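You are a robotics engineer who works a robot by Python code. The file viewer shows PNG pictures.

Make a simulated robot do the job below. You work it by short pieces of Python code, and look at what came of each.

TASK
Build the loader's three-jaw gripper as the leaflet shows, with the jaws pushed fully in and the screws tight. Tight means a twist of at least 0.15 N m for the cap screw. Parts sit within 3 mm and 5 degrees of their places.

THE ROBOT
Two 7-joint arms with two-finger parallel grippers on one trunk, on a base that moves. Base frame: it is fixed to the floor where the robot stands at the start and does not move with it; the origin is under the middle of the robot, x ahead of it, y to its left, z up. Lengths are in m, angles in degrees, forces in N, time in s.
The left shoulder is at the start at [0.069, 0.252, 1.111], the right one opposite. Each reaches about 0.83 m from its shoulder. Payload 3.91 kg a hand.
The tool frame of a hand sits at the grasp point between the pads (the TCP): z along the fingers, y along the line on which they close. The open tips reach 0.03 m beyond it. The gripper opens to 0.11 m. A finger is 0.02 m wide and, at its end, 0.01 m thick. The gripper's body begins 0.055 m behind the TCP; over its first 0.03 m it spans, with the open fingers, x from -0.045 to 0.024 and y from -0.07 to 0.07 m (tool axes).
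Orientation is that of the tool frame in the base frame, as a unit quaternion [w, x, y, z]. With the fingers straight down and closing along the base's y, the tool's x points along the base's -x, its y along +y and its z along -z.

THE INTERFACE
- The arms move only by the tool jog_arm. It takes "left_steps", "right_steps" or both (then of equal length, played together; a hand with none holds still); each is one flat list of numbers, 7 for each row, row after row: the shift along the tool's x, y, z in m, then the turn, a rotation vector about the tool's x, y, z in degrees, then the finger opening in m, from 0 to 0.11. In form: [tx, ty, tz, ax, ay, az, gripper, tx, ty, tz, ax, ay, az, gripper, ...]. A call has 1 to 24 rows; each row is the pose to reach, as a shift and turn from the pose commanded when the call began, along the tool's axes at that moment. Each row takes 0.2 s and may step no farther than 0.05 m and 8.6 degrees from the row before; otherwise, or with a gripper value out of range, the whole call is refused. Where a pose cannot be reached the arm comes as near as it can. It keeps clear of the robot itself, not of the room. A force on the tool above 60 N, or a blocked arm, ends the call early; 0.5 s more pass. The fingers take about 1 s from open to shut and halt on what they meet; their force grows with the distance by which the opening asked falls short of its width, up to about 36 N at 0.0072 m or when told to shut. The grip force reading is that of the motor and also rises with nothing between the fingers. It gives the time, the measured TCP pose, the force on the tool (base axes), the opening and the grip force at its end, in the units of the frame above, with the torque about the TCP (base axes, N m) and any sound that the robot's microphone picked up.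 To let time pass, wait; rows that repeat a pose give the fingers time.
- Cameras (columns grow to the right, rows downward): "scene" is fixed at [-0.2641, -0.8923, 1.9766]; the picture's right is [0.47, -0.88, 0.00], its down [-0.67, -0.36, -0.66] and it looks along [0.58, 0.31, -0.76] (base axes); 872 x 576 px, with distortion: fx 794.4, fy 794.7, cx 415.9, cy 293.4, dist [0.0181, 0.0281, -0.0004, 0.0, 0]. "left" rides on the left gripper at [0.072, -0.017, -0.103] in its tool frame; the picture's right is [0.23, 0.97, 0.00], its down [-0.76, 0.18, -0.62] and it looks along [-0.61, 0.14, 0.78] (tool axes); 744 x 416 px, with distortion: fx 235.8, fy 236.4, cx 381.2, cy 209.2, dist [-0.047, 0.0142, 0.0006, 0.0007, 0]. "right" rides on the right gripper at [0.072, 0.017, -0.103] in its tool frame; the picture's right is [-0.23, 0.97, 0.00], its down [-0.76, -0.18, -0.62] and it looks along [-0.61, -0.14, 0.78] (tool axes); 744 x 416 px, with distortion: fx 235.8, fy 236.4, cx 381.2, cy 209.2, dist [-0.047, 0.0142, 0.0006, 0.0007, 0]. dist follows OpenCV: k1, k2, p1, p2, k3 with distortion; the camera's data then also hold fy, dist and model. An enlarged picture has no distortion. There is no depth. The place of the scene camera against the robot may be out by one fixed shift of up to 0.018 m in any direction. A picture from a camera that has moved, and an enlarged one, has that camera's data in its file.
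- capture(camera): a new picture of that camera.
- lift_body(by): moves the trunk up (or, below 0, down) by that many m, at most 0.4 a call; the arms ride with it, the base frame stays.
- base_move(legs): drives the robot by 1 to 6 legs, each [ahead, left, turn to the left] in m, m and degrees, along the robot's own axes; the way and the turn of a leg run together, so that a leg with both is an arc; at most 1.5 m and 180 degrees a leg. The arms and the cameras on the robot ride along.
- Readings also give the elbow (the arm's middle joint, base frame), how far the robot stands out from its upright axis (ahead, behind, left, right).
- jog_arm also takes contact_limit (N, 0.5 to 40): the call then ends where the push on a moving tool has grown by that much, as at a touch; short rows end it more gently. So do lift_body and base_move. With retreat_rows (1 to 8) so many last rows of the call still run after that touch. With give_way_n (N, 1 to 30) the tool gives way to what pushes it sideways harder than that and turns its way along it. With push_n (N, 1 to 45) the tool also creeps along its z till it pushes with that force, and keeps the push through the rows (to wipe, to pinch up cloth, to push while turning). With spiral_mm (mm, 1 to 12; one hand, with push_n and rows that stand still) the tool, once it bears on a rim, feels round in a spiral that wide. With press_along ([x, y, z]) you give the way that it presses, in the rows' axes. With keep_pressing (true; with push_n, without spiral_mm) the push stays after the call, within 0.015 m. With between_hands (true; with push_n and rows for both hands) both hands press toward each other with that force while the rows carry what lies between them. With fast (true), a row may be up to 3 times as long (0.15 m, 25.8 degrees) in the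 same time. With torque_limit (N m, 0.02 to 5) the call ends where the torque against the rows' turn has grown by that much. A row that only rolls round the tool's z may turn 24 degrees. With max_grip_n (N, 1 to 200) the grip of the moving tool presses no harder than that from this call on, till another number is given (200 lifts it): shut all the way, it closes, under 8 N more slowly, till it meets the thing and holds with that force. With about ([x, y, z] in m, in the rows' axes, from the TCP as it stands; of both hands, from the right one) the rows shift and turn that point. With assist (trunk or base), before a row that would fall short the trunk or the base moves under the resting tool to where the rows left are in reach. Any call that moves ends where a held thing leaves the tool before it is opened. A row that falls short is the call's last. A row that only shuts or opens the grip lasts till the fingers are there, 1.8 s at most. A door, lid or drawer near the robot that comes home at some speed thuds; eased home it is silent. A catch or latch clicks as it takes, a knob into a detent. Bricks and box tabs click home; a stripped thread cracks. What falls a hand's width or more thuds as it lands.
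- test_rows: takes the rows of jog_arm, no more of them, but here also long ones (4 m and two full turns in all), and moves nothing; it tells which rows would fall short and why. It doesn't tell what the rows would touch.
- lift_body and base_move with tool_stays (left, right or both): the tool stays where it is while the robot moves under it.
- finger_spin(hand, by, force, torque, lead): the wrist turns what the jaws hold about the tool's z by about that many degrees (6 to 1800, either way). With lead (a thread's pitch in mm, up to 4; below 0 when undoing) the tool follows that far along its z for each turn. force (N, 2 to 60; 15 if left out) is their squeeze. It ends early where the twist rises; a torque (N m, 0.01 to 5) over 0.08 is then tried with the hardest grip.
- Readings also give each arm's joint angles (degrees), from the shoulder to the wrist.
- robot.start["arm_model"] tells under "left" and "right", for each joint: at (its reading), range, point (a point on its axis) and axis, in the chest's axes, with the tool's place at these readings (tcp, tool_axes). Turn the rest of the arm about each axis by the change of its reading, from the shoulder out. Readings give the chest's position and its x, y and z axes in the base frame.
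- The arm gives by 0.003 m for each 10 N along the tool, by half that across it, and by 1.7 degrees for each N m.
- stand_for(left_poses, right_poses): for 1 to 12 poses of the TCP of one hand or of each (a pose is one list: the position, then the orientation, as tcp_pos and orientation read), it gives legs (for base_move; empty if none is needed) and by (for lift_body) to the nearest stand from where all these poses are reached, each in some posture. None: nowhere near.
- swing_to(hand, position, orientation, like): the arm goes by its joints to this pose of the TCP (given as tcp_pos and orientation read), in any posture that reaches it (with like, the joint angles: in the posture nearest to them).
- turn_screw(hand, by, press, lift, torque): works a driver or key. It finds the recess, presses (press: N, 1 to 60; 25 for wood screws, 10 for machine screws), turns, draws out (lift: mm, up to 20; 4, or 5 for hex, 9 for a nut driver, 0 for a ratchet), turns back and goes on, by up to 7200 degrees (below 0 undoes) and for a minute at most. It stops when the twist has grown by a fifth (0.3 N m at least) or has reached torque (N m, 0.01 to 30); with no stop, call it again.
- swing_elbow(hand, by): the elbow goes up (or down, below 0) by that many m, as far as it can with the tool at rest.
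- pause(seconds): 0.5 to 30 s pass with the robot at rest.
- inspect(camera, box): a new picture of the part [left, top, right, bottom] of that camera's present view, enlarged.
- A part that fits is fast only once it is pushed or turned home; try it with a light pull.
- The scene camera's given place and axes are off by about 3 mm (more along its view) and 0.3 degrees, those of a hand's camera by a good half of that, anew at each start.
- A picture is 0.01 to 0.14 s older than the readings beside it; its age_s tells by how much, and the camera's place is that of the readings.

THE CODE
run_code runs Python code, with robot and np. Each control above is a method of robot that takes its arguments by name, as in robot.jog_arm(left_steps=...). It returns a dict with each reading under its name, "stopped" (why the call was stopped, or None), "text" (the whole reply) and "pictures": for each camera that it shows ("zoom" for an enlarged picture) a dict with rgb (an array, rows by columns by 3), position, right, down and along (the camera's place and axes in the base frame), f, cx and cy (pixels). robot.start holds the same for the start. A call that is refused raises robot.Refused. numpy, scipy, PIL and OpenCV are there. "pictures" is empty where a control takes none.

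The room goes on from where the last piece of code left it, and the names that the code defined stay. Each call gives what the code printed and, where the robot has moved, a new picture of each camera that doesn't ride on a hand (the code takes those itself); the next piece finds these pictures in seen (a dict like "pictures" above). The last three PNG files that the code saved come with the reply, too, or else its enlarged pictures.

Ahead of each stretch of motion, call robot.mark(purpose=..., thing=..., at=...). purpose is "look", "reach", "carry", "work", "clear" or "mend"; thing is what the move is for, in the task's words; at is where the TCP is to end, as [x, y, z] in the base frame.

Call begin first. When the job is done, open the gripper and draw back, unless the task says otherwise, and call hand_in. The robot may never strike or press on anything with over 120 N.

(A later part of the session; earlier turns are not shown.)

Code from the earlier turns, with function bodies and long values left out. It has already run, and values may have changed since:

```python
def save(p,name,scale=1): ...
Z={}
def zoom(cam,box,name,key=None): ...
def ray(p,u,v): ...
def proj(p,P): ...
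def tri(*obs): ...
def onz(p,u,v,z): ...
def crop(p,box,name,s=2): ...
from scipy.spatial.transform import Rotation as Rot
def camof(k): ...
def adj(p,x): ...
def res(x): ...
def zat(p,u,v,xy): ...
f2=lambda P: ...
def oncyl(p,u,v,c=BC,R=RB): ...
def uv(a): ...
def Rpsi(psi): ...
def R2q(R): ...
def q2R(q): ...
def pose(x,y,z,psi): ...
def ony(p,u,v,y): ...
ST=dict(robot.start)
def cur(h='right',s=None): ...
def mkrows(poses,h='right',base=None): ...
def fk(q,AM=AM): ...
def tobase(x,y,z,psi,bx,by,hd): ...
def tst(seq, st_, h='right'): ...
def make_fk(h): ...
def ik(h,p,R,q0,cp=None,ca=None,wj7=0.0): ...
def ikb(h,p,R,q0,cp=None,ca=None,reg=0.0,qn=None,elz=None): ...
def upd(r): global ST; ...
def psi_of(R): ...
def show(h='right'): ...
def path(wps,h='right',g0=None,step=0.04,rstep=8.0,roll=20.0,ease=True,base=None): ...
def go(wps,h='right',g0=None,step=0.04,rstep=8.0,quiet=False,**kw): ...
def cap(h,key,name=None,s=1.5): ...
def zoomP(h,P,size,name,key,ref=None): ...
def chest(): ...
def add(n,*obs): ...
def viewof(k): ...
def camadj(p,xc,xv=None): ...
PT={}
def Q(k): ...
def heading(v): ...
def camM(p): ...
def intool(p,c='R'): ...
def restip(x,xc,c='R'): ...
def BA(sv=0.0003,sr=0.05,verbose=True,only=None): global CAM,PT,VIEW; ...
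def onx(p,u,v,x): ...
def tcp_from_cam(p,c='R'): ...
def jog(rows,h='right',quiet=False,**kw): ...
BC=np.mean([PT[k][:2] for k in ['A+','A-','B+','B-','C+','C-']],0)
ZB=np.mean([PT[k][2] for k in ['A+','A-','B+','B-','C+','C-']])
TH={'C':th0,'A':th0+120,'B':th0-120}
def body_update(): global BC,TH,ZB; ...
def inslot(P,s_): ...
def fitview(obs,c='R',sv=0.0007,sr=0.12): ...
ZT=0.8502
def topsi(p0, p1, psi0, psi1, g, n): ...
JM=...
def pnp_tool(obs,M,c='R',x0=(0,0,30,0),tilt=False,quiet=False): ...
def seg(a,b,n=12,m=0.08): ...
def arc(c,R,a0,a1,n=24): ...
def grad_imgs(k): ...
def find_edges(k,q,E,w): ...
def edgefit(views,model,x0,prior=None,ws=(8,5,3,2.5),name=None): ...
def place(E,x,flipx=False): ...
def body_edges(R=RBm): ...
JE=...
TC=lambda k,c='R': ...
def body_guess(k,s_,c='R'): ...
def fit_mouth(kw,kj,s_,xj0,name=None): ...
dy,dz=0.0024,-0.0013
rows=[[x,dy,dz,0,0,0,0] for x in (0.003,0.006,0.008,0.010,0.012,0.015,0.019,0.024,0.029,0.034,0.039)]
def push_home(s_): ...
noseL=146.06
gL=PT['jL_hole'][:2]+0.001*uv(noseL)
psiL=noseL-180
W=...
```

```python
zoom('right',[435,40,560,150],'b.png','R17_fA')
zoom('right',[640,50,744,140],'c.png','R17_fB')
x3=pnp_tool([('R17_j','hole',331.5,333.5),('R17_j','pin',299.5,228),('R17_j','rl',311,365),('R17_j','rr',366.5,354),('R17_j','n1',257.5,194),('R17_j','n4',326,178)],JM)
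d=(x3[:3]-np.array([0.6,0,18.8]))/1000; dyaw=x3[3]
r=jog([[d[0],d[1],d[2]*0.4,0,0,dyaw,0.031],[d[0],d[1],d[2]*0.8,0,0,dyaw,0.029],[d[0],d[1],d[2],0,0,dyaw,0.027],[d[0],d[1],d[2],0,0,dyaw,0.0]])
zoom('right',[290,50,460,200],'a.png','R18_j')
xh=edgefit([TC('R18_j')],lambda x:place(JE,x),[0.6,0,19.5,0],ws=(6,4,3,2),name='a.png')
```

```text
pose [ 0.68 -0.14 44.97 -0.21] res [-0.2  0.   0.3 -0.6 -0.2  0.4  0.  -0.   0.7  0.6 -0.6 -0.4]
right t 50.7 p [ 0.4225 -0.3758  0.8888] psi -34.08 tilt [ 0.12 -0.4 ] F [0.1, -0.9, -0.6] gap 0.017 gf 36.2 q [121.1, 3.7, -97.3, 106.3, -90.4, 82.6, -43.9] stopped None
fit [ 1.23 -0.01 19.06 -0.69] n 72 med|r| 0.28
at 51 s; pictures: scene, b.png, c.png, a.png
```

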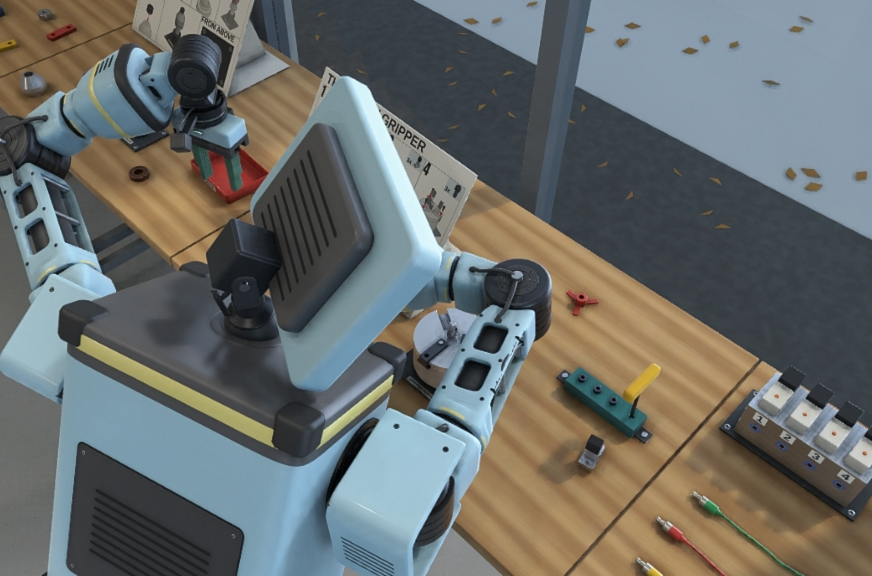

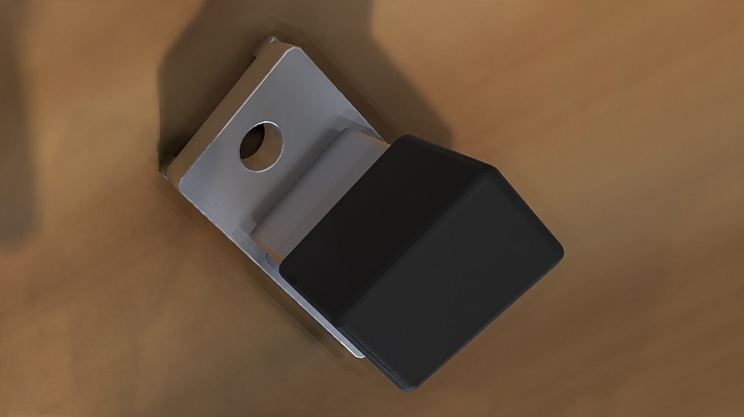

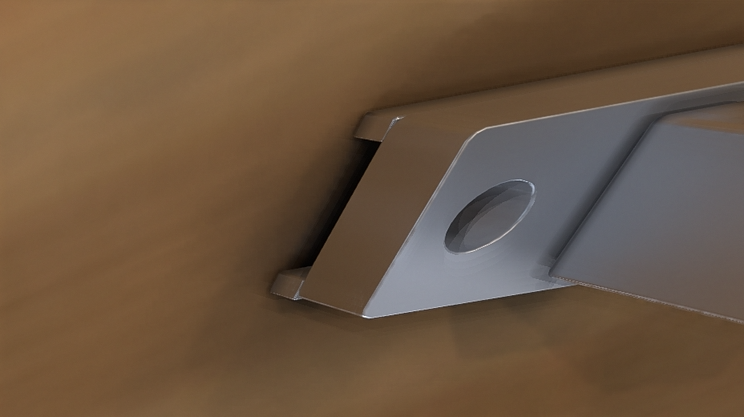

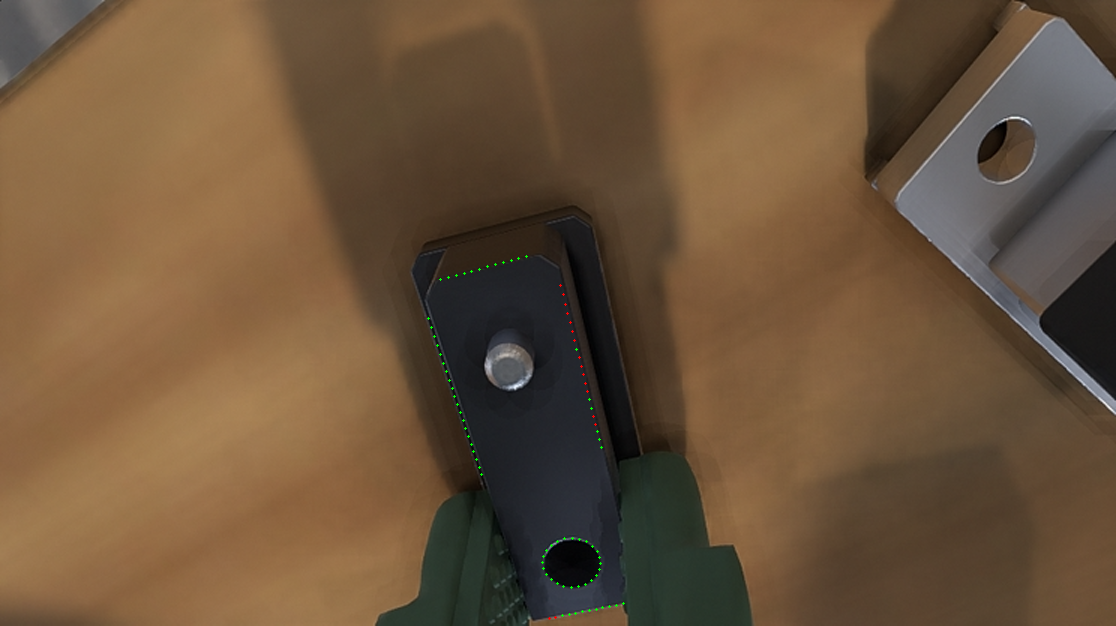

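```python
zi=ZB+0.00615+0.0188; pre=BC+0.113*uv(TH['C']); print(zi,pre)
p0,_=cur()
W=[((p0[0]+0.002,p0[1]-0.002,0.925),-33,0),((0.46,-0.41,0.98),-8,0),((0.53,-0.468,0.992),28,0),((*(BC+0.114*uv(TH['C'])),0.985),TH['C'],0),((*pre,zi),TH['C'],0)]
print(robot.test_rows(right_steps=mkrows([(np.array(a),Rpsi(b),c) for a,b,c in W]))['text'])
robot.mark(purpose='carry',thing='third base jaw',at=[*pre,zi])
go(W,g0=0,step=0.022); print(ST['chest position'])
zoom('right',[290,50,460,200],'a.png','R19_mouth')
zoom('right',[170,0,470,210],'b.png','R19_wide')
o=fit_mouth('R19_wide',['R19_mouth','R19_wide'],'C',xh,'b.png')
zoom('scene',[420,270,530,343],'c.png','S_C')
```

```text
0.965272218444074 [ 0.5618 -0.4932]
every row is in reach
right t 54.0 p [ 0.5625 -0.4946  0.9689] psi 42.35 tilt [-0.09 -0.4 ] F [-0.5, 0.1, -1.4] gap 0.017 gf 36.1 q [124.2, 20.5, -88.6, 93.2, -85.2, 93.0, -150.1] stopped None
[0.1043, -0.4334, 1.1211]
fit [113.43   0.13  28.22  -0.29   0.01   0.  ] n 135 med|r| 0.17
fit [ 1.25 -0.13 18.95 -0.66] n 152 med|r| 0.31
nose r 68.67  lateral(tool y) -1.10  top above body 9.27  yaw jaw-slot -0.37
at 54 s; pictures: scene, a.png, b.png, c.png
```

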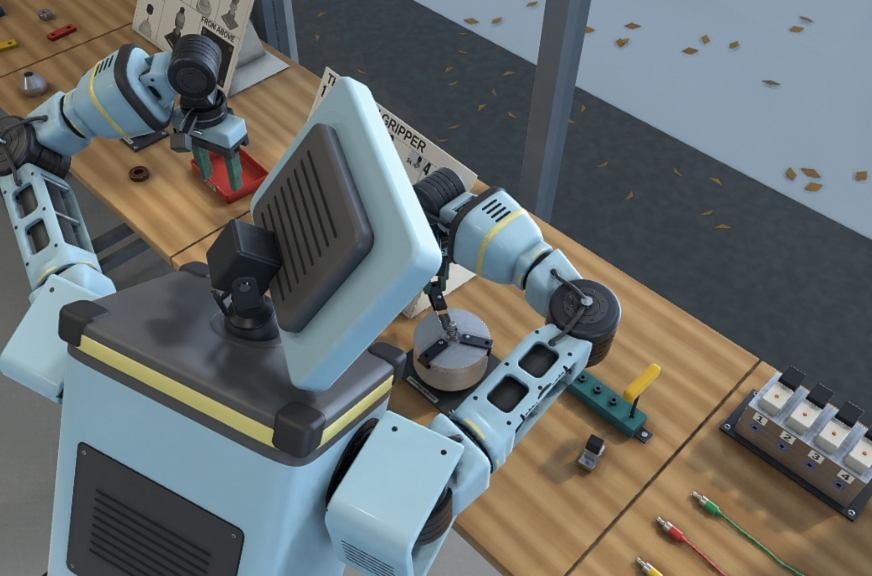

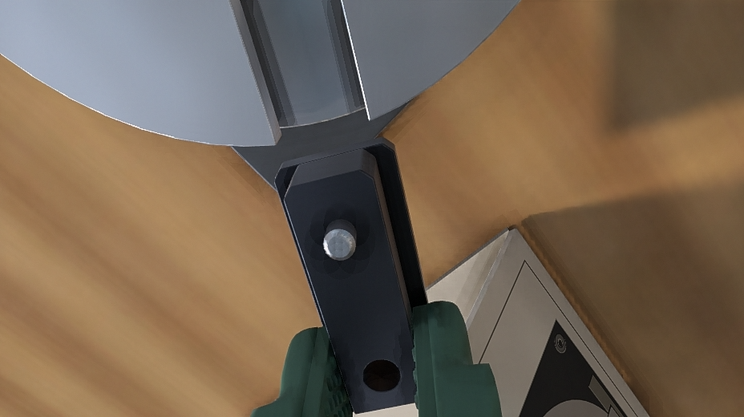

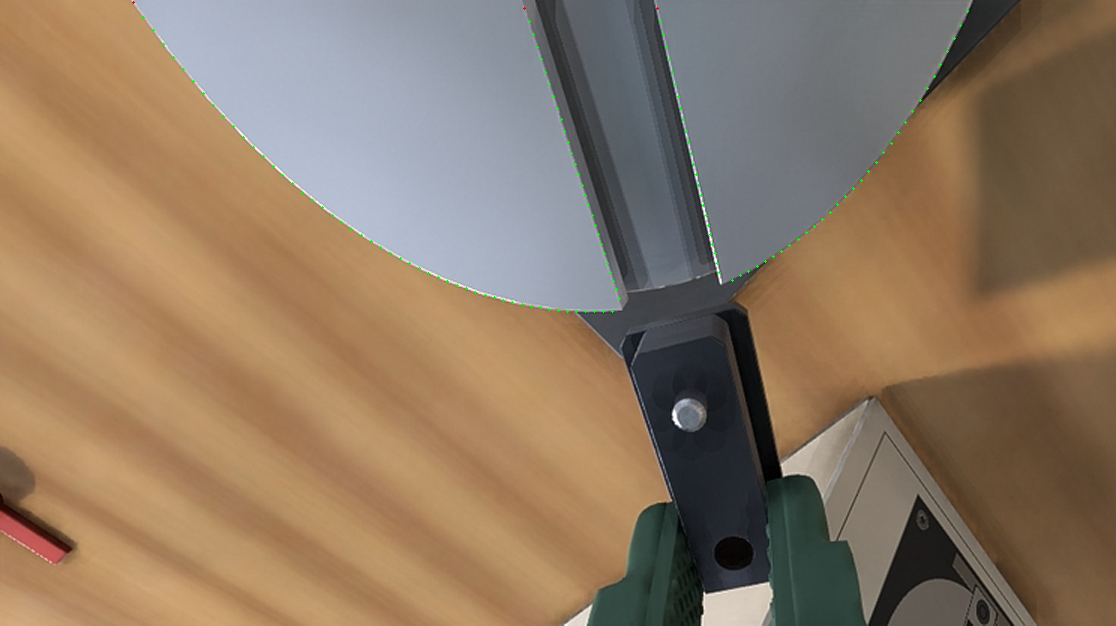

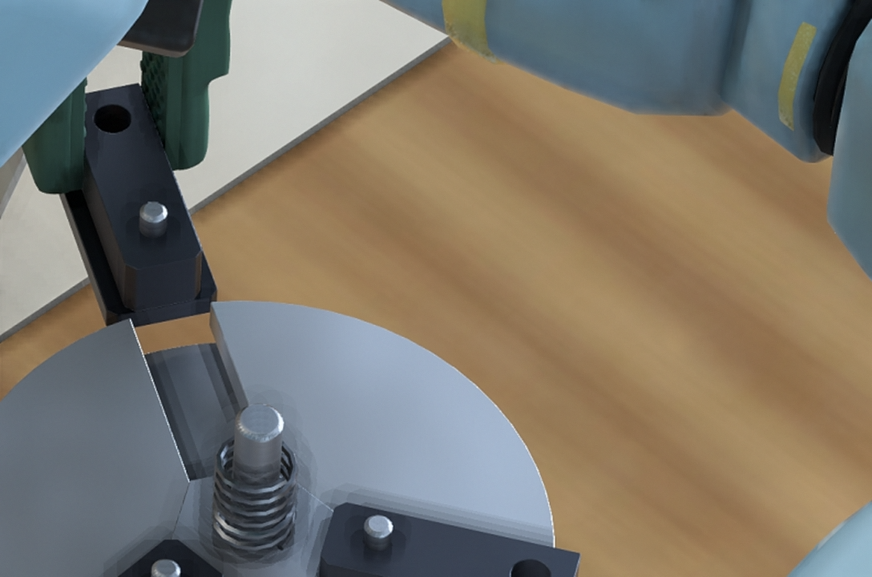

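```python
def cam_from_body(k,xb,s_,c='R'):
    """world camera of picture k from the body's pose fitted in the tool frame"""
    Rb=Rot.from_rotvec(np.radians([xb[4],xb[5],xb[3]])).as_matrix(); Rw=Rpsi(TH[s_])@Rb.T; t=np.r_[BC,ZB]-Rw@xb[:3]/1000
    q=dict(TC(k,c)[1]); q['position']=Rw@q['position']+t
    for a in('right','down','along'): q[a]=Rw@q[a]
    return q,t,Rw
q,t,Rw=cam_from_body('R19_mouth',o[0],'C'); print(t)
for nm,a,b_ in [('pin',(339,244),(153,213)),('hole',(381.5,375.5),(112,118)),('pinB',None,None)][:2]:
    X,e_=tri((q,*a),(Q('S_C'),*b_)); print(nm,inslot(X,'C'),e_)
print(proj(Q('S_C'),np.array([PT['C+'],PT['C-']])))
```

```text
[ 0.5626 -0.4934  0.9686]
pin [79.58 -0.41 13.88] [np.float64(0.2), np.float64(0.2)]
hole [112.64  -0.43   8.89] [np.float64(0.2), np.float64(0.2)]
[[129.5488 318.7726]
 [210.6532 302.1202]]
at 54 s; pictures: none, as the robot has not moved
```

```python
robot.mark(purpose='carry',thing='third base jaw into its slot',at=[*(BC+0.077*uv(TH['C'])),0.9655])
dy,dz=0.0006,0.00295
rows=[[x,dy,dz,0,0,0.3,0] for x in (0.001,0.003,0.005,0.007,0.010,0.014,0.019,0.024,0.029,0.0345)]
r=jog(rows,contact_limit=7); print(ST['chest position'])
zoom('right',[290,50,460,200],'a.png','R20_mouth')
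```

```text
right t 55.7 p [ 0.5579 -0.4971  0.9639] psi 42.56 tilt [ 0.12 -0.32] F [2.3, 2.4, -1.4] gap 0.017 gf 36.0 q [123.7, 21.5, -88.6, 95.0, -85.7, 92.6, -149.3] stopped stopped in row 6 (right hand): the force on the tool changed by as much as was asked; the commanded pose now lies on the row's line, as far along as the tool got
[0.1048, -0.4331, 1.1211]
at 56 s; pictures: scene, a.png
```

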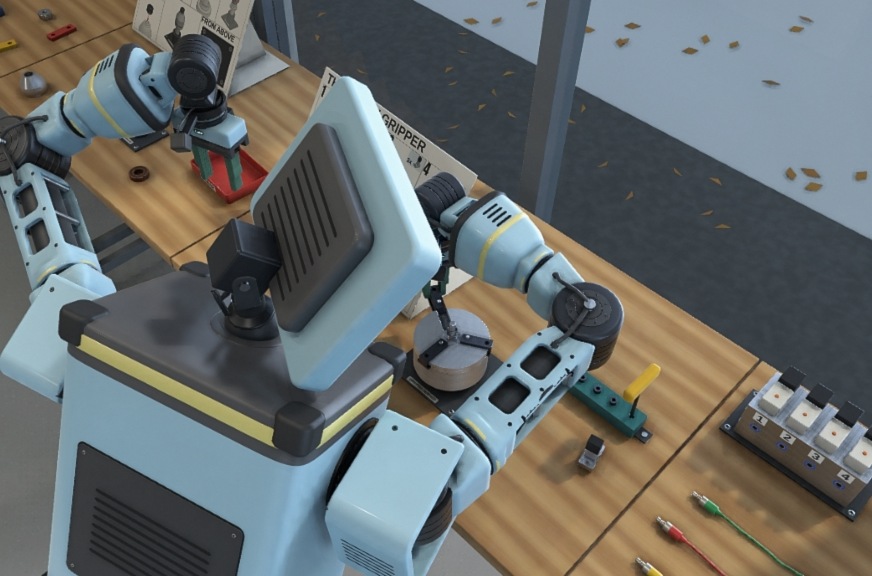

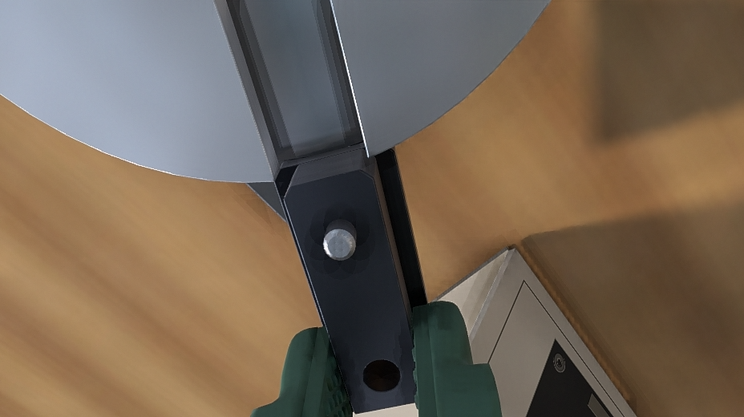

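```python
zoom('right',[170,0,470,210],'b.png','R20_wide')
o=fit_mouth('R20_wide',['R20_mouth','R20_wide'],'C',xh,'b.png')
print(cam_from_body('R20_mouth',o[0],'C')[1], tcp_from_cam(Z['R20_wide'])[0],tcp_from_cam(Z['R19_wide'])[0])
```

```text
fit [108.4   -1.05  23.17   0.22   0.     0.01] n 148 med|r| 0.19
fit [ 1.28 -0.12 18.92 -0.71] n 148 med|r| 0.30
nose r 63.62  lateral(tool y) 0.64  top above body 4.27  yaw jaw-slot -0.93
[ 0.5574 -0.4952  0.9635] [ 0.5577 -0.495   0.9638] [ 0.5632 -0.4932  0.9676]
at 56 s; pictures: b.png
```

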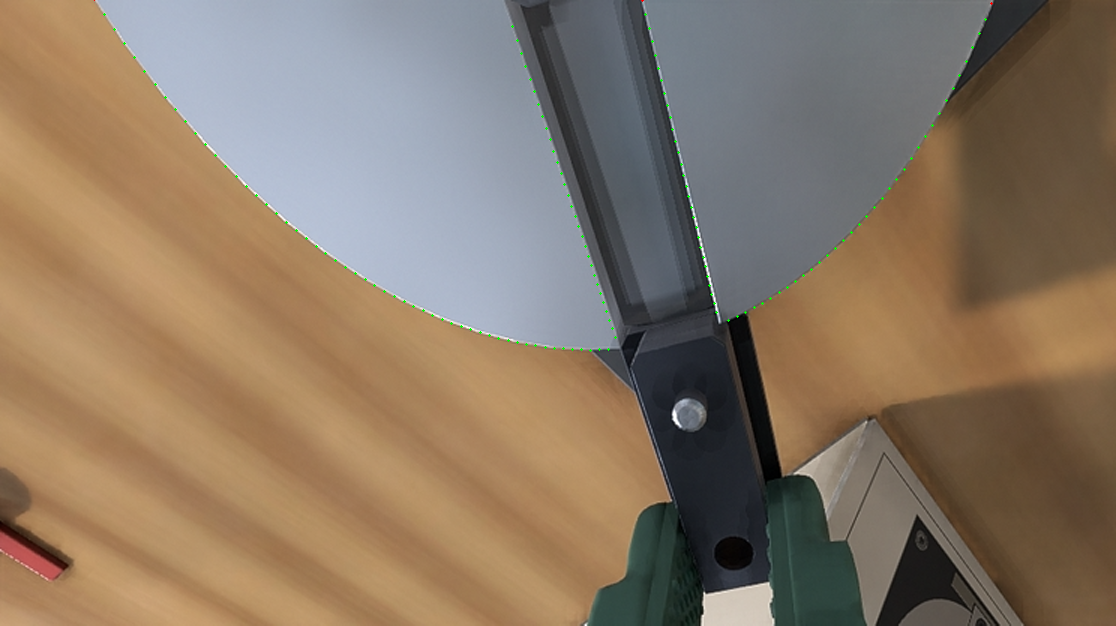

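```python
dy,dz=-0.0009,-0.00185
rows=[[-0.001,dy,dz,0,0,0.6,0]]*2+[[x,dy,dz,0,0,0.6,0] for x in (0.001,0.003,0.006,0.010,0.015,0.020,0.025,0.029)]
r=jog(rows,contact_limit=7); print(ST['chest position'])
zoom('right',[290,50,460,200],'a.png','R21_mouth')
```

```text
right t 58.1 p [ 0.5359 -0.5183  0.9648] psi 41.84 tilt [-0.15  0.07] F [2.7, -1.1, 0.3] gap 0.017 gf 35.9 q [123.8, 25.8, -88.2, 101.5, -85.0, 93.2, -146.4] stopped None
[0.1046, -0.4336, 1.1211]
at 58 s; pictures: scene, a.png
```

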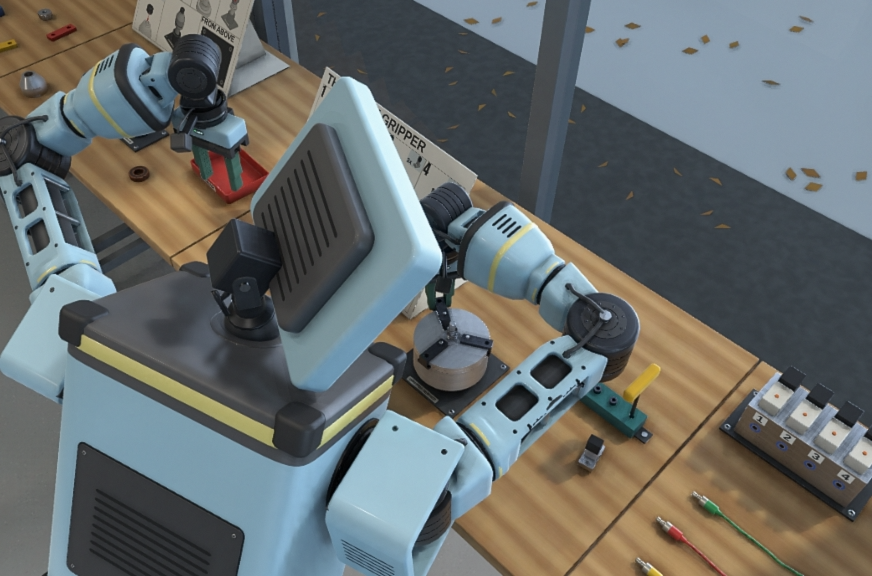

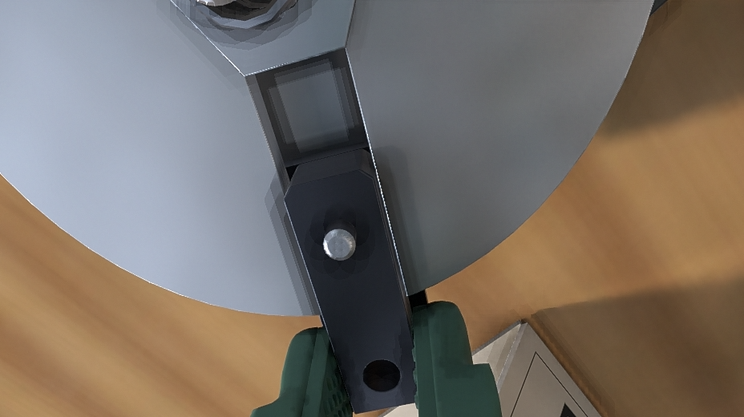

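```python
push_home('C')
zoom('right',[290,50,460,200],'a.png','R22_mouth')
zoom('right',[170,0,470,210],'b.png','R22_wide')
zoom('scene',[400,290,510,363],'c.png','S_C2')
```

```text
right t 59.8 p [ 0.5544 -0.5013  0.9647] psi 41.84 tilt [-0.23  0.28] F [0.7, 0.2, -0.3] gap 0.004 gf 0.1 q [123.5, 22.1, -88.2, 95.7, -85.4, 93.3, -148.6] stopped None
right t 62.1 p [ 0.5369 -0.5166  0.9654] psi 42.09 tilt [ 0.38 -0.35] F [3.0, 4.2, -0.7] gap 0.004 gf 0.0 q [123.3, 26.0, -87.6, 102.1, -85.6, 92.9, -146.2] stopped stopped in row 8 (right hand): the force on the tool changed by as much as was asked; the commanded pose now lies on the row's line, as far along as the tool got
at 62 s; pictures: scene, a.png, b.png, c.png
```

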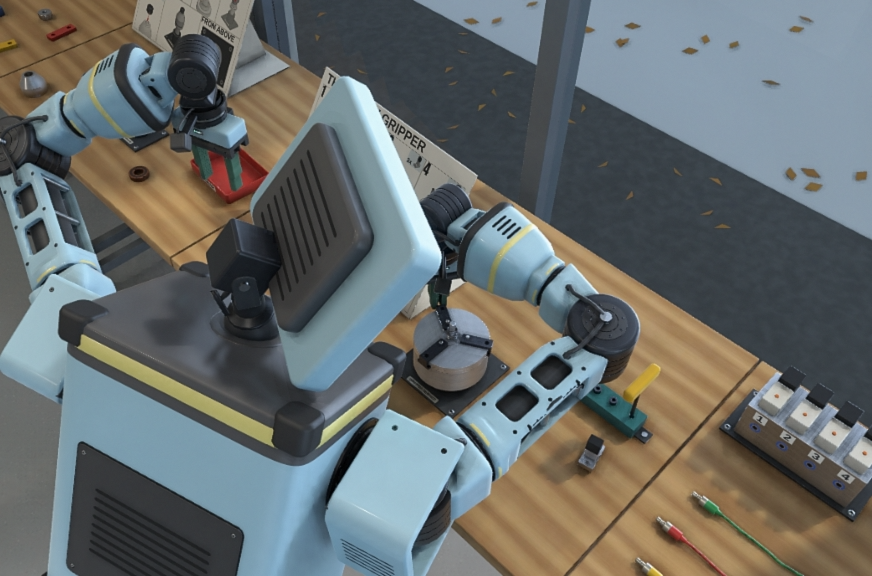

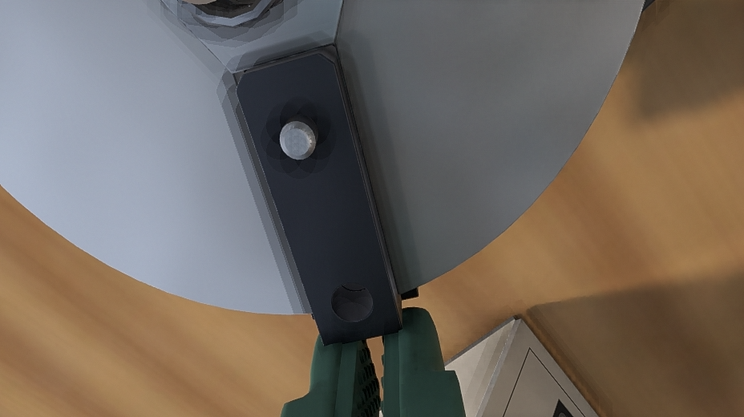

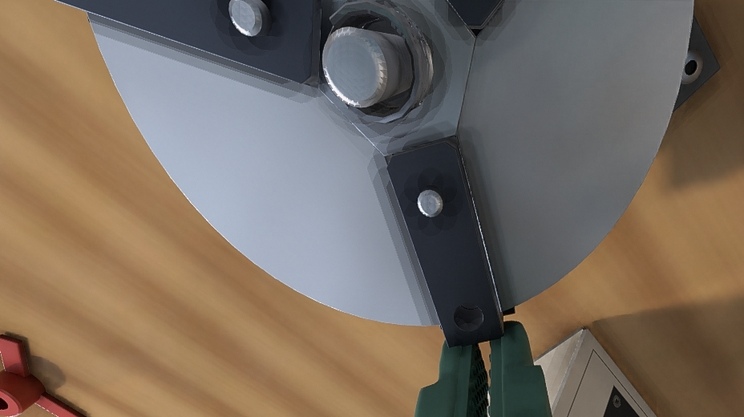

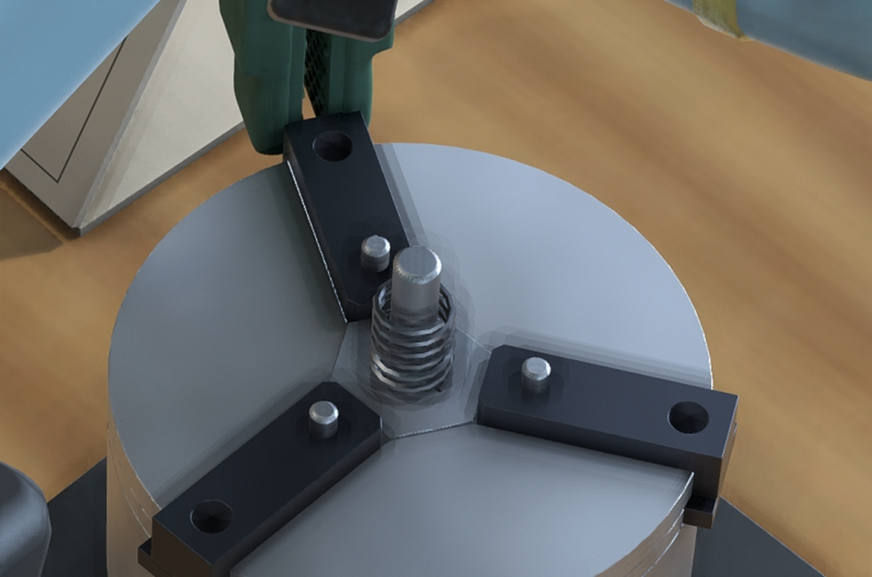

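```python
qs=Q('S_C2'); JP={}
for s_,pn,hl in [('A',(323.5,412),(211.5,516)),('B',(537,368),(689,417.5)),('C',(375.5,247),(333,146.5))]:
    a=inslot(onz(qs,*pn,ZB+0.0055+0.00517),s_); b_=inslot(onz(qs,*hl,ZB+0.0055),s_); JP[s_]=(a,b_); print(s_,a,b_)
# finger dims
zf=PT['fC_small'][2]; print(zf-ZT)
sm,bg=PT['fC_small'],PT['fC_big']; ax=(bg-sm)[:2]; print(np.linalg.norm(ax)); ax/=np.linalg.norm(ax); ay=np.array([-ax[1],ax[0]])
f=lambda P:np.round(1000*np.array([(P[:2]-sm[:2])@ax,(P[:2]-sm[:2])@ay,P[2]-zf]),1)
q=Q('R2_fC'); print('foot',[f(onz(q,u,v,zf)) for u,v in [(232,117),(335,66),(510,299),(412,342)]])
print('post base',[f(onz(q,u,v,zf)) for u,v in [(383,151),(425,208)]])
print('holes',np.linalg.norm(onz(q,288,124,zf)-onz(q,329,127,zf)),np.linalg.norm(onz(q,406,281,zf)-onz(q,456,283,zf)))
for a,b_ in [((148,287),(632,345)),((222,365),(672,292))]: pass
for a,b_ in [((246,236),(634,347)),((318,321),(671,293))]: pass
S1=Q('S_j1')
for nm,a,b_ in [('top near +y',(246,236),(641,343)),('top far +y',(318,321),(671,293)),('top far -y',(222,365),(746,334)),('top near -y',(147,287),(721,385)),('capbot near +y',(312,182),(631,383))]:
    X,e_=tri((q,*a),(S1,*b_)); print(nm,f(X),e_)
```

```text
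A [26.35 -0.38 10.67] [59.32 -0.39  5.5 ]
B [26.77  0.67 10.67] [59.74  0.46  5.5 ]
C [26.93  0.22 10.67] [60.13  0.01  5.5 ]
0.01447349221725025
0.03299324541203139
foot [array([ -6.6, -11.4,   0. ]), array([-6.4, 12. ,  0. ]), array([41.9, 11.7,  0. ]), array([ 41.8, -12. ,   0. ])]
post base [array([9. , 9.2, 0. ]), array([20.7,  9. ,  0. ])]
holes 0.007224179792132441 0.009515579411497001
top near +y [ 4.2 10.2 46.2] [np.float64(1.0), np.float64(1.0)]
top far +y [20.6 10.2 47.1] [np.float64(0.2), np.float64(0.2)]
top far -y [ 20.8 -11.   46. ] [np.float64(0.1), np.float64(0.1)]
top near -y [  5.  -12.   44.9] [np.float64(0.8), np.float64(0.8)]
capbot near +y [ 5.1 10.  24. ] [np.float64(0.3), np.float64(0.3)]
at 62 s; pictures: none, as the robot has not moved
```

```python
hA=6.1; gA=PT['fA_small'][:2]+0.0128*uv(hA); print(gA)
zgF=ZT+0.0705
W=[((*(BC+0.092*uv(TH['C'])),0.975),42,0.008),((0.52,-0.475,0.995),36,0.02),((0.46,-0.37,0.995),16,0.038),((*gA,0.975),hA,0.04),((*gA,0.958),hA,0.04),((*gA,0.955),hA,0.04)]
t_=robot.test_rows(right_steps=mkrows([(np.array(a),Rpsi(b),c) for a,b,c in W]))['text']; print(t_)
if 'every row' in t_:
    robot.mark(purpose='reach',thing='first finger',at=[*gA,zgF])
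    go(W,g0=0.004,step=0.03); print(ST['right_elbow'],ST['chest position'])
    p=cap('right','R23','c.png')
    zoom('right',[300,60,470,220],'a.png','R23_f')
```

```text
[ 0.435  -0.2997]
every row is in reach
right t 65.2 p [ 0.4337 -0.2988  0.953 ] psi 5.61 tilt [-0.71  0.42] F [-0.3, 0.2, 0.0] gap 0.0399 gf 0.1 q [124.7, -9.2, -90.2, 88.0, -83.5, 89.8, -88.9] stopped None
[0.4434, -0.6039, 1.1455] [0.1048, -0.4338, 1.1211]
at 65 s; pictures: scene, c.png, a.png
```

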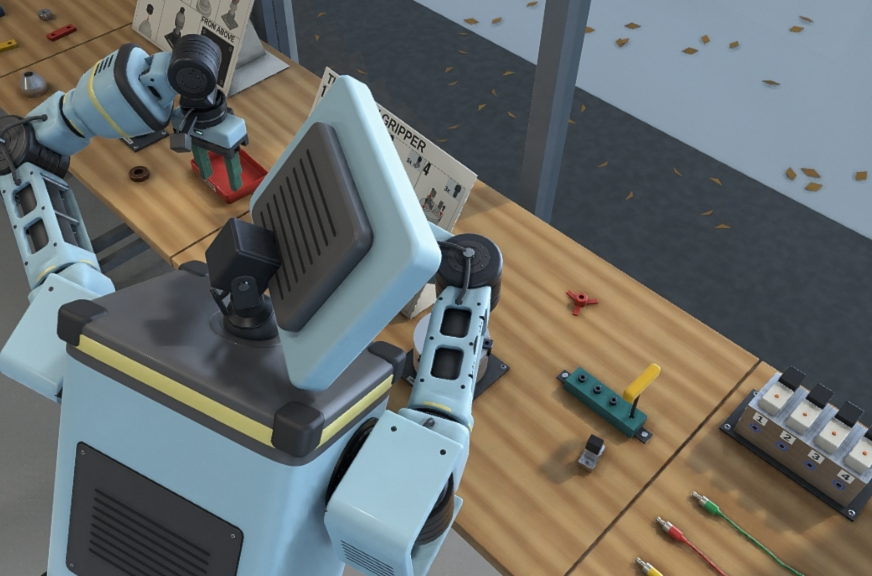

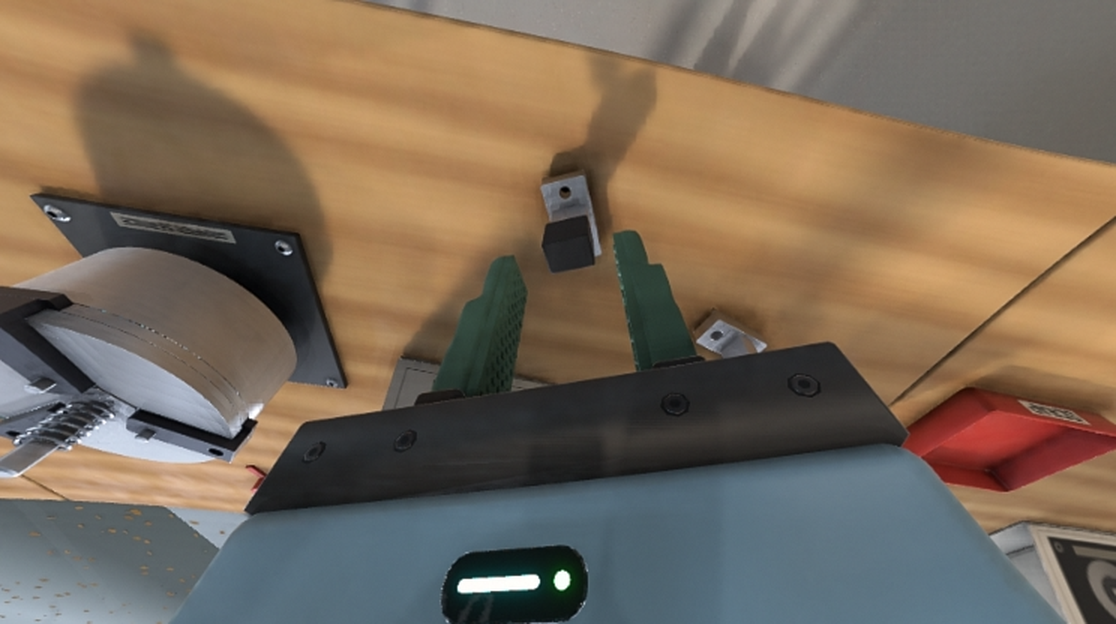

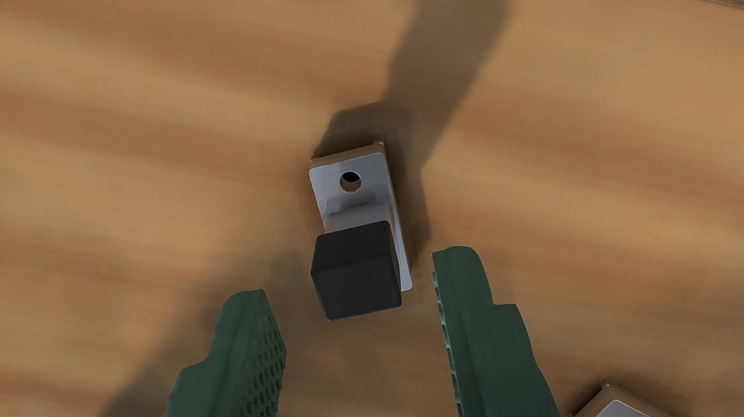

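```python
zoom('right',[340,105,430,190],'a.png','R23_f2')
def hidden(P,cam,boxes):
    d=cam-P; out=np.zeros(len(P),bool)
    for lo,hi in boxes:
        with np.errstate(divide='ignore',invalid='ignore'):
            t1=(np.array(lo)-P)/d; t2=(np.array(hi)-P)/d
        tn=np.minimum(t1,t2).max(1); tf=np.maximum(t1,t2).min(1); out|=(tf>tn)&(tf>0.003)&(tn<1)
    return out
FD=np.array([6.6,-41.9,11.9,3.6,4.75,-33.0,-4.7,-20.8,10.7,46.3])
def fin_edges(D):
    a,b_,w,r1,r2,xb,c0,c1,cw,ch=D
    return np.vstack([seg((a,-w,0),(a,w,0),14,0.1),seg((b_,-w,0),(b_,w,0),14,0.1),seg((a,-w,0),(b_,-w,0),30,0.04),seg((a,w,0),(b_,w,0),30,0.04),arc((0,0,0),r1,0,345,24),arc((xb,0,0),r2,0,345,24)])
FBOX=[((-21.5,-10.3,0.3),(-8.5,10.3,25)),((-21.8,-11.6,23),(-3.9,11.6,47))]
def wplace(E,x):
    R=Rot.from_euler('z',x[3],degrees=True).as_matrix(); return np.c_[(E[:,:3]@R.T+x[:3])/1000,E[:,3:]@R.T]
x0=np.r_[PT['fC_small']*1000,heading(PT['fC_small']-PT['fC_big'])]
vs=[(k,Q(k)) for k in ['R2_fC','R3_fC','S_j1']]
Rm=Rot.from_euler('z',x0[3],degrees=True).as_matrix()
vis={k:~hidden(fin_edges(FD)[:,:3],Rm.T@(q['position']*1000-x0[:3]),FBOX) for k,q in vs}
m=lambda x:(lambda E:{k:E[vis[k]] for k in vis})(wplace(fin_edges(np.r_[x[4:10],FD[6:]]),x[:4]))
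xf=edgefit(vs,m,np.r_[x0,FD[:6]],prior=lambda x:np.array([(x[2]-x0[2])*30]),ws=(5,4,3,2),name='b.png')
FD[:6]=xf[4:10]
def fit_fin(keys,x0,c='R',name=None,zprior=None,ws=(8,5,3,2),flip=False,extra=None):
    E=fin_edges(FD); R=Rot.from_rotvec(np.radians([0,0,x0[3]])).as_matrix()
    cam=(R.T@(TC(keys[0],c)[1]['position']*1000-np.array(x0[:3])))*[1,1,-1]
    E=E[~hidden(E[:,:3],cam,FBOX+(extra or []))]
    return edgefit([TC(k,c) for k in keys],lambda x:place(E,x),x0,prior=(None if zprior is None else (lambda x:np.array([(x[2]-zprior[0])/zprior[1]*3]))),ws=ws,name=name)
FM={'small':(0,0,0),'fl':(6.3,-11.6,0),'fr':(6.3,11.6,0),'br':(-41.6,11.6,0),'bl':(-41.6,-11.6,0),'big':(-33,0,0)}
xg=pnp_tool([('R23_f','small',350,182),('R23_f','fl',309,169),('R23_f','fr',383,152),('R23_f','br',412,290)],FM,x0=(12,0,88,0))
xg=fit_fin(['R23_f2','R23_f'],xg,name='a.png')
```

```text
fit [ 410.05 -845.71  864.54  174.43    6.98  -41.95   12.2     3.29    4.41  -33.  ] n 312 med|r| 0.18
pose [13.05  1.07 83.38 -0.13] res [ 0.5 -0.8 -0.4  0.8  0.1 -0.1 -0.3  0. ]
fit [11.14  0.41 88.52 -0.59] n 146 med|r| 0.25
at 65 s; pictures: b.png, a.png
```

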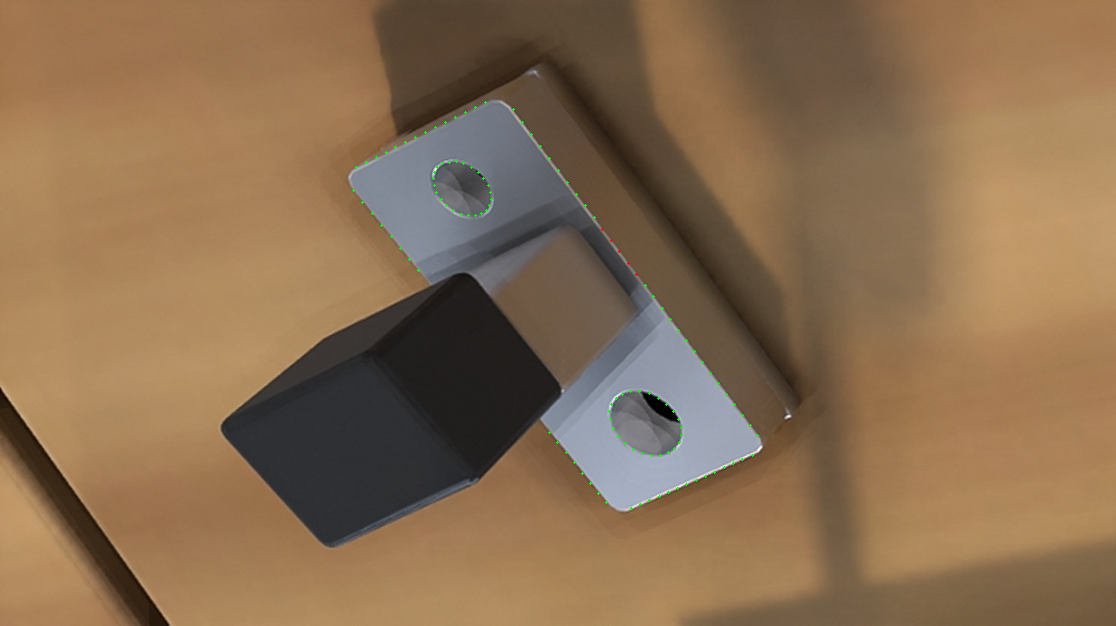

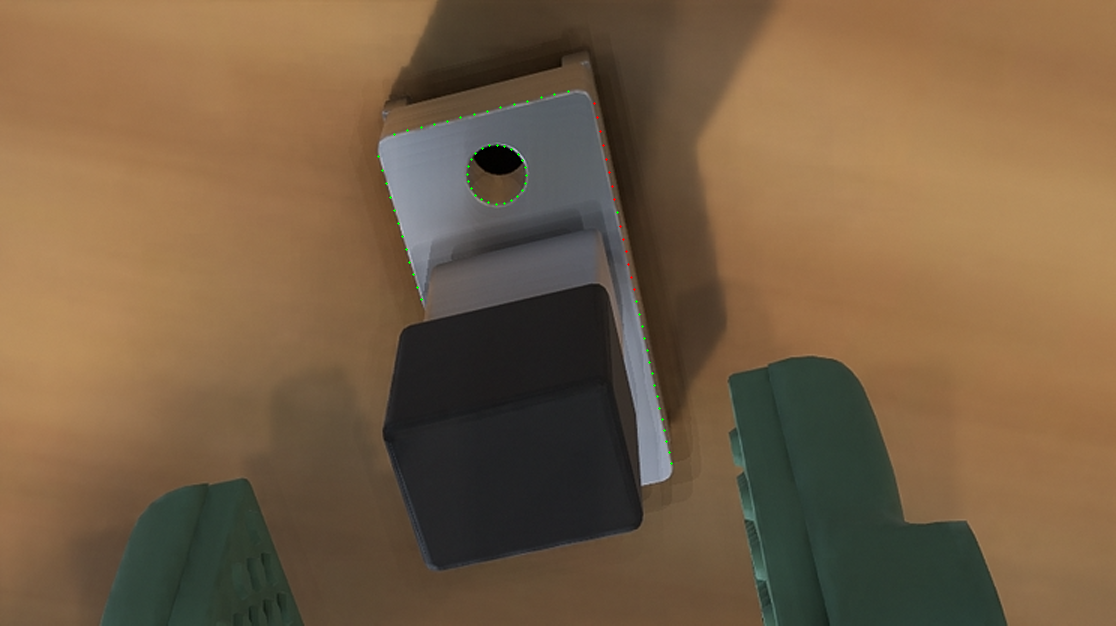

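```python
d=(xg[:3]-np.array([12.8,0,56]))/1000
r=jog([[d[0],d[1],d[2]*0.4,0,0,0,0.038],[d[0],d[1],d[2]*0.8,0,0,0,0.036],[d[0],d[1],d[2],0,0,0,0.033],[d[0],d[1],d[2],0,0,0,0.030],[d[0],d[1],d[2],0,0,0,0.0]])
zoom('right',[335,110,435,210],'a.png','R24_f')
RF=lambda x:[((-10.5-x[0],10,x[2]-30),(10.5-x[0],26,x[2]+60)),((-10.5-x[0],-26,x[2]-30),(10.5-x[0],-10,x[2]+60))]
x0=[12.8,0,56,0]; xf=fit_fin(['R24_f'],x0,name='a.png',extra=RF(x0),ws=(14,8,5,3,2))
```

```text
right t 66.8 p [ 0.4347 -0.2996  0.9197] psi 5.73 tilt [-0.82  0.42] F [0.6, -0.8, 0.4] gap 0.0214 gf 36.9 q [121.8, -9.3, -93.2, 88.2, -86.6, 87.1, -88.7] stopped None
fit [14.19  0.79 52.16  0.03] n 57 med|r| 0.16
at 67 s; pictures: scene, a.png
```

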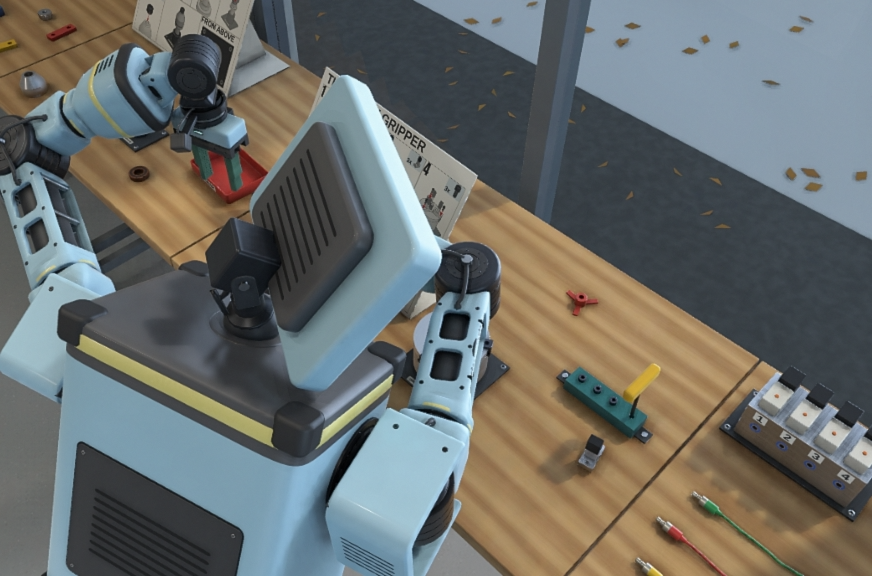

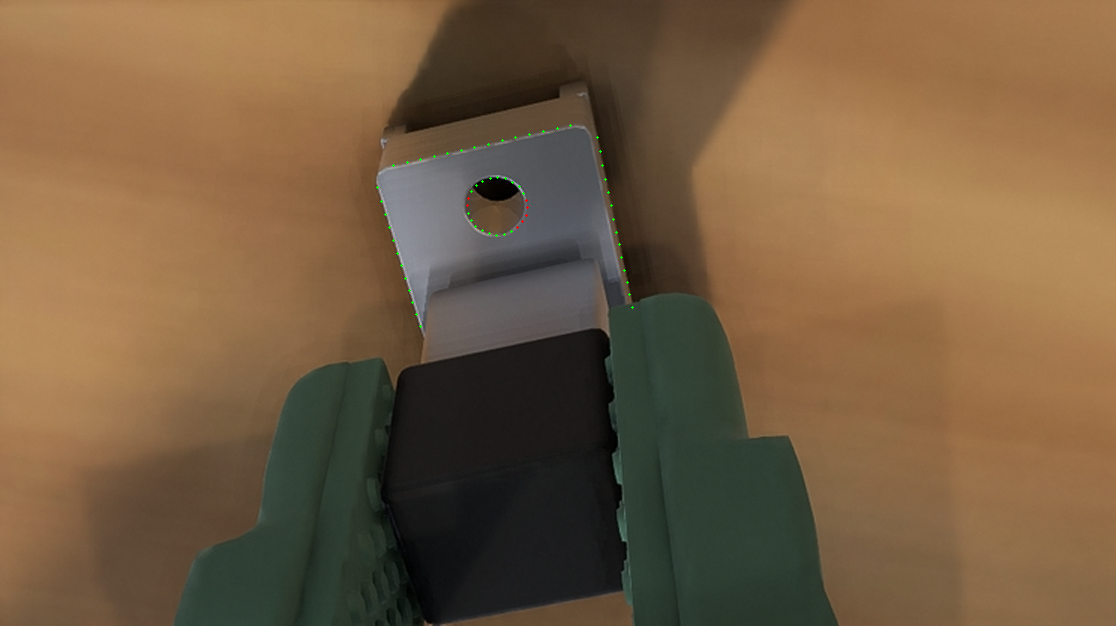

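```python
xf=fit_fin(['R24_f'],[13.0,0.2,55.4,0],extra=RF(x0),ws=(5,3,2),zprior=(55.4,0.3))
zs=ZB+0.0156+xf[2]/1000; tp=BC+(0.0269+xf[0]/1000)*uv(TH['C']); print(zs,tp)
p0,_=cur()
W=[((p0[0]+0.002,p0[1]-0.004,0.96),7,0),((0.47,-0.39,1.035),20,0),((tp[0]+0.002,tp[1]+0.025,1.05),39,0),((*tp,zs+0.028),TH['C'],0),((*tp,zs+0.016),TH['C'],0),((*tp,zs+0.013),TH['C'],0),((*tp,zs+0.012),TH['C'],0),((*tp,zs+0.012),TH['C'],0)]
robot.mark(purpose='carry',thing='first finger onto its jaw',at=[*tp,zs])
go(W,g0=0,step=0.028); print(ST['chest position'])
zoom('right',[335,90,435,190],'a.png','R25_f')
zoom('right',[220,30,520,240],'b.png','R25_wide')
zoom('scene',[400,270,510,343],'c.png','S_fC')
```

```text
fit [13.03  0.14 55.4   0.14] n 57 med|r| 0.13
1.0113257771280264 [ 0.5079 -0.5426]
right t 70.4 p [ 0.509  -0.5443  1.0223] psi 42.31 tilt [0.21 0.08] F [-0.1, 0.2, -0.7] gap 0.0214 gf 36.0 q [126.1, 30.7, -80.4, 107.7, -80.0, 100.4, -144.3] stopped None
[0.1042, -0.4339, 1.1209]
at 70 s; pictures: scene, a.png, b.png, c.png
```

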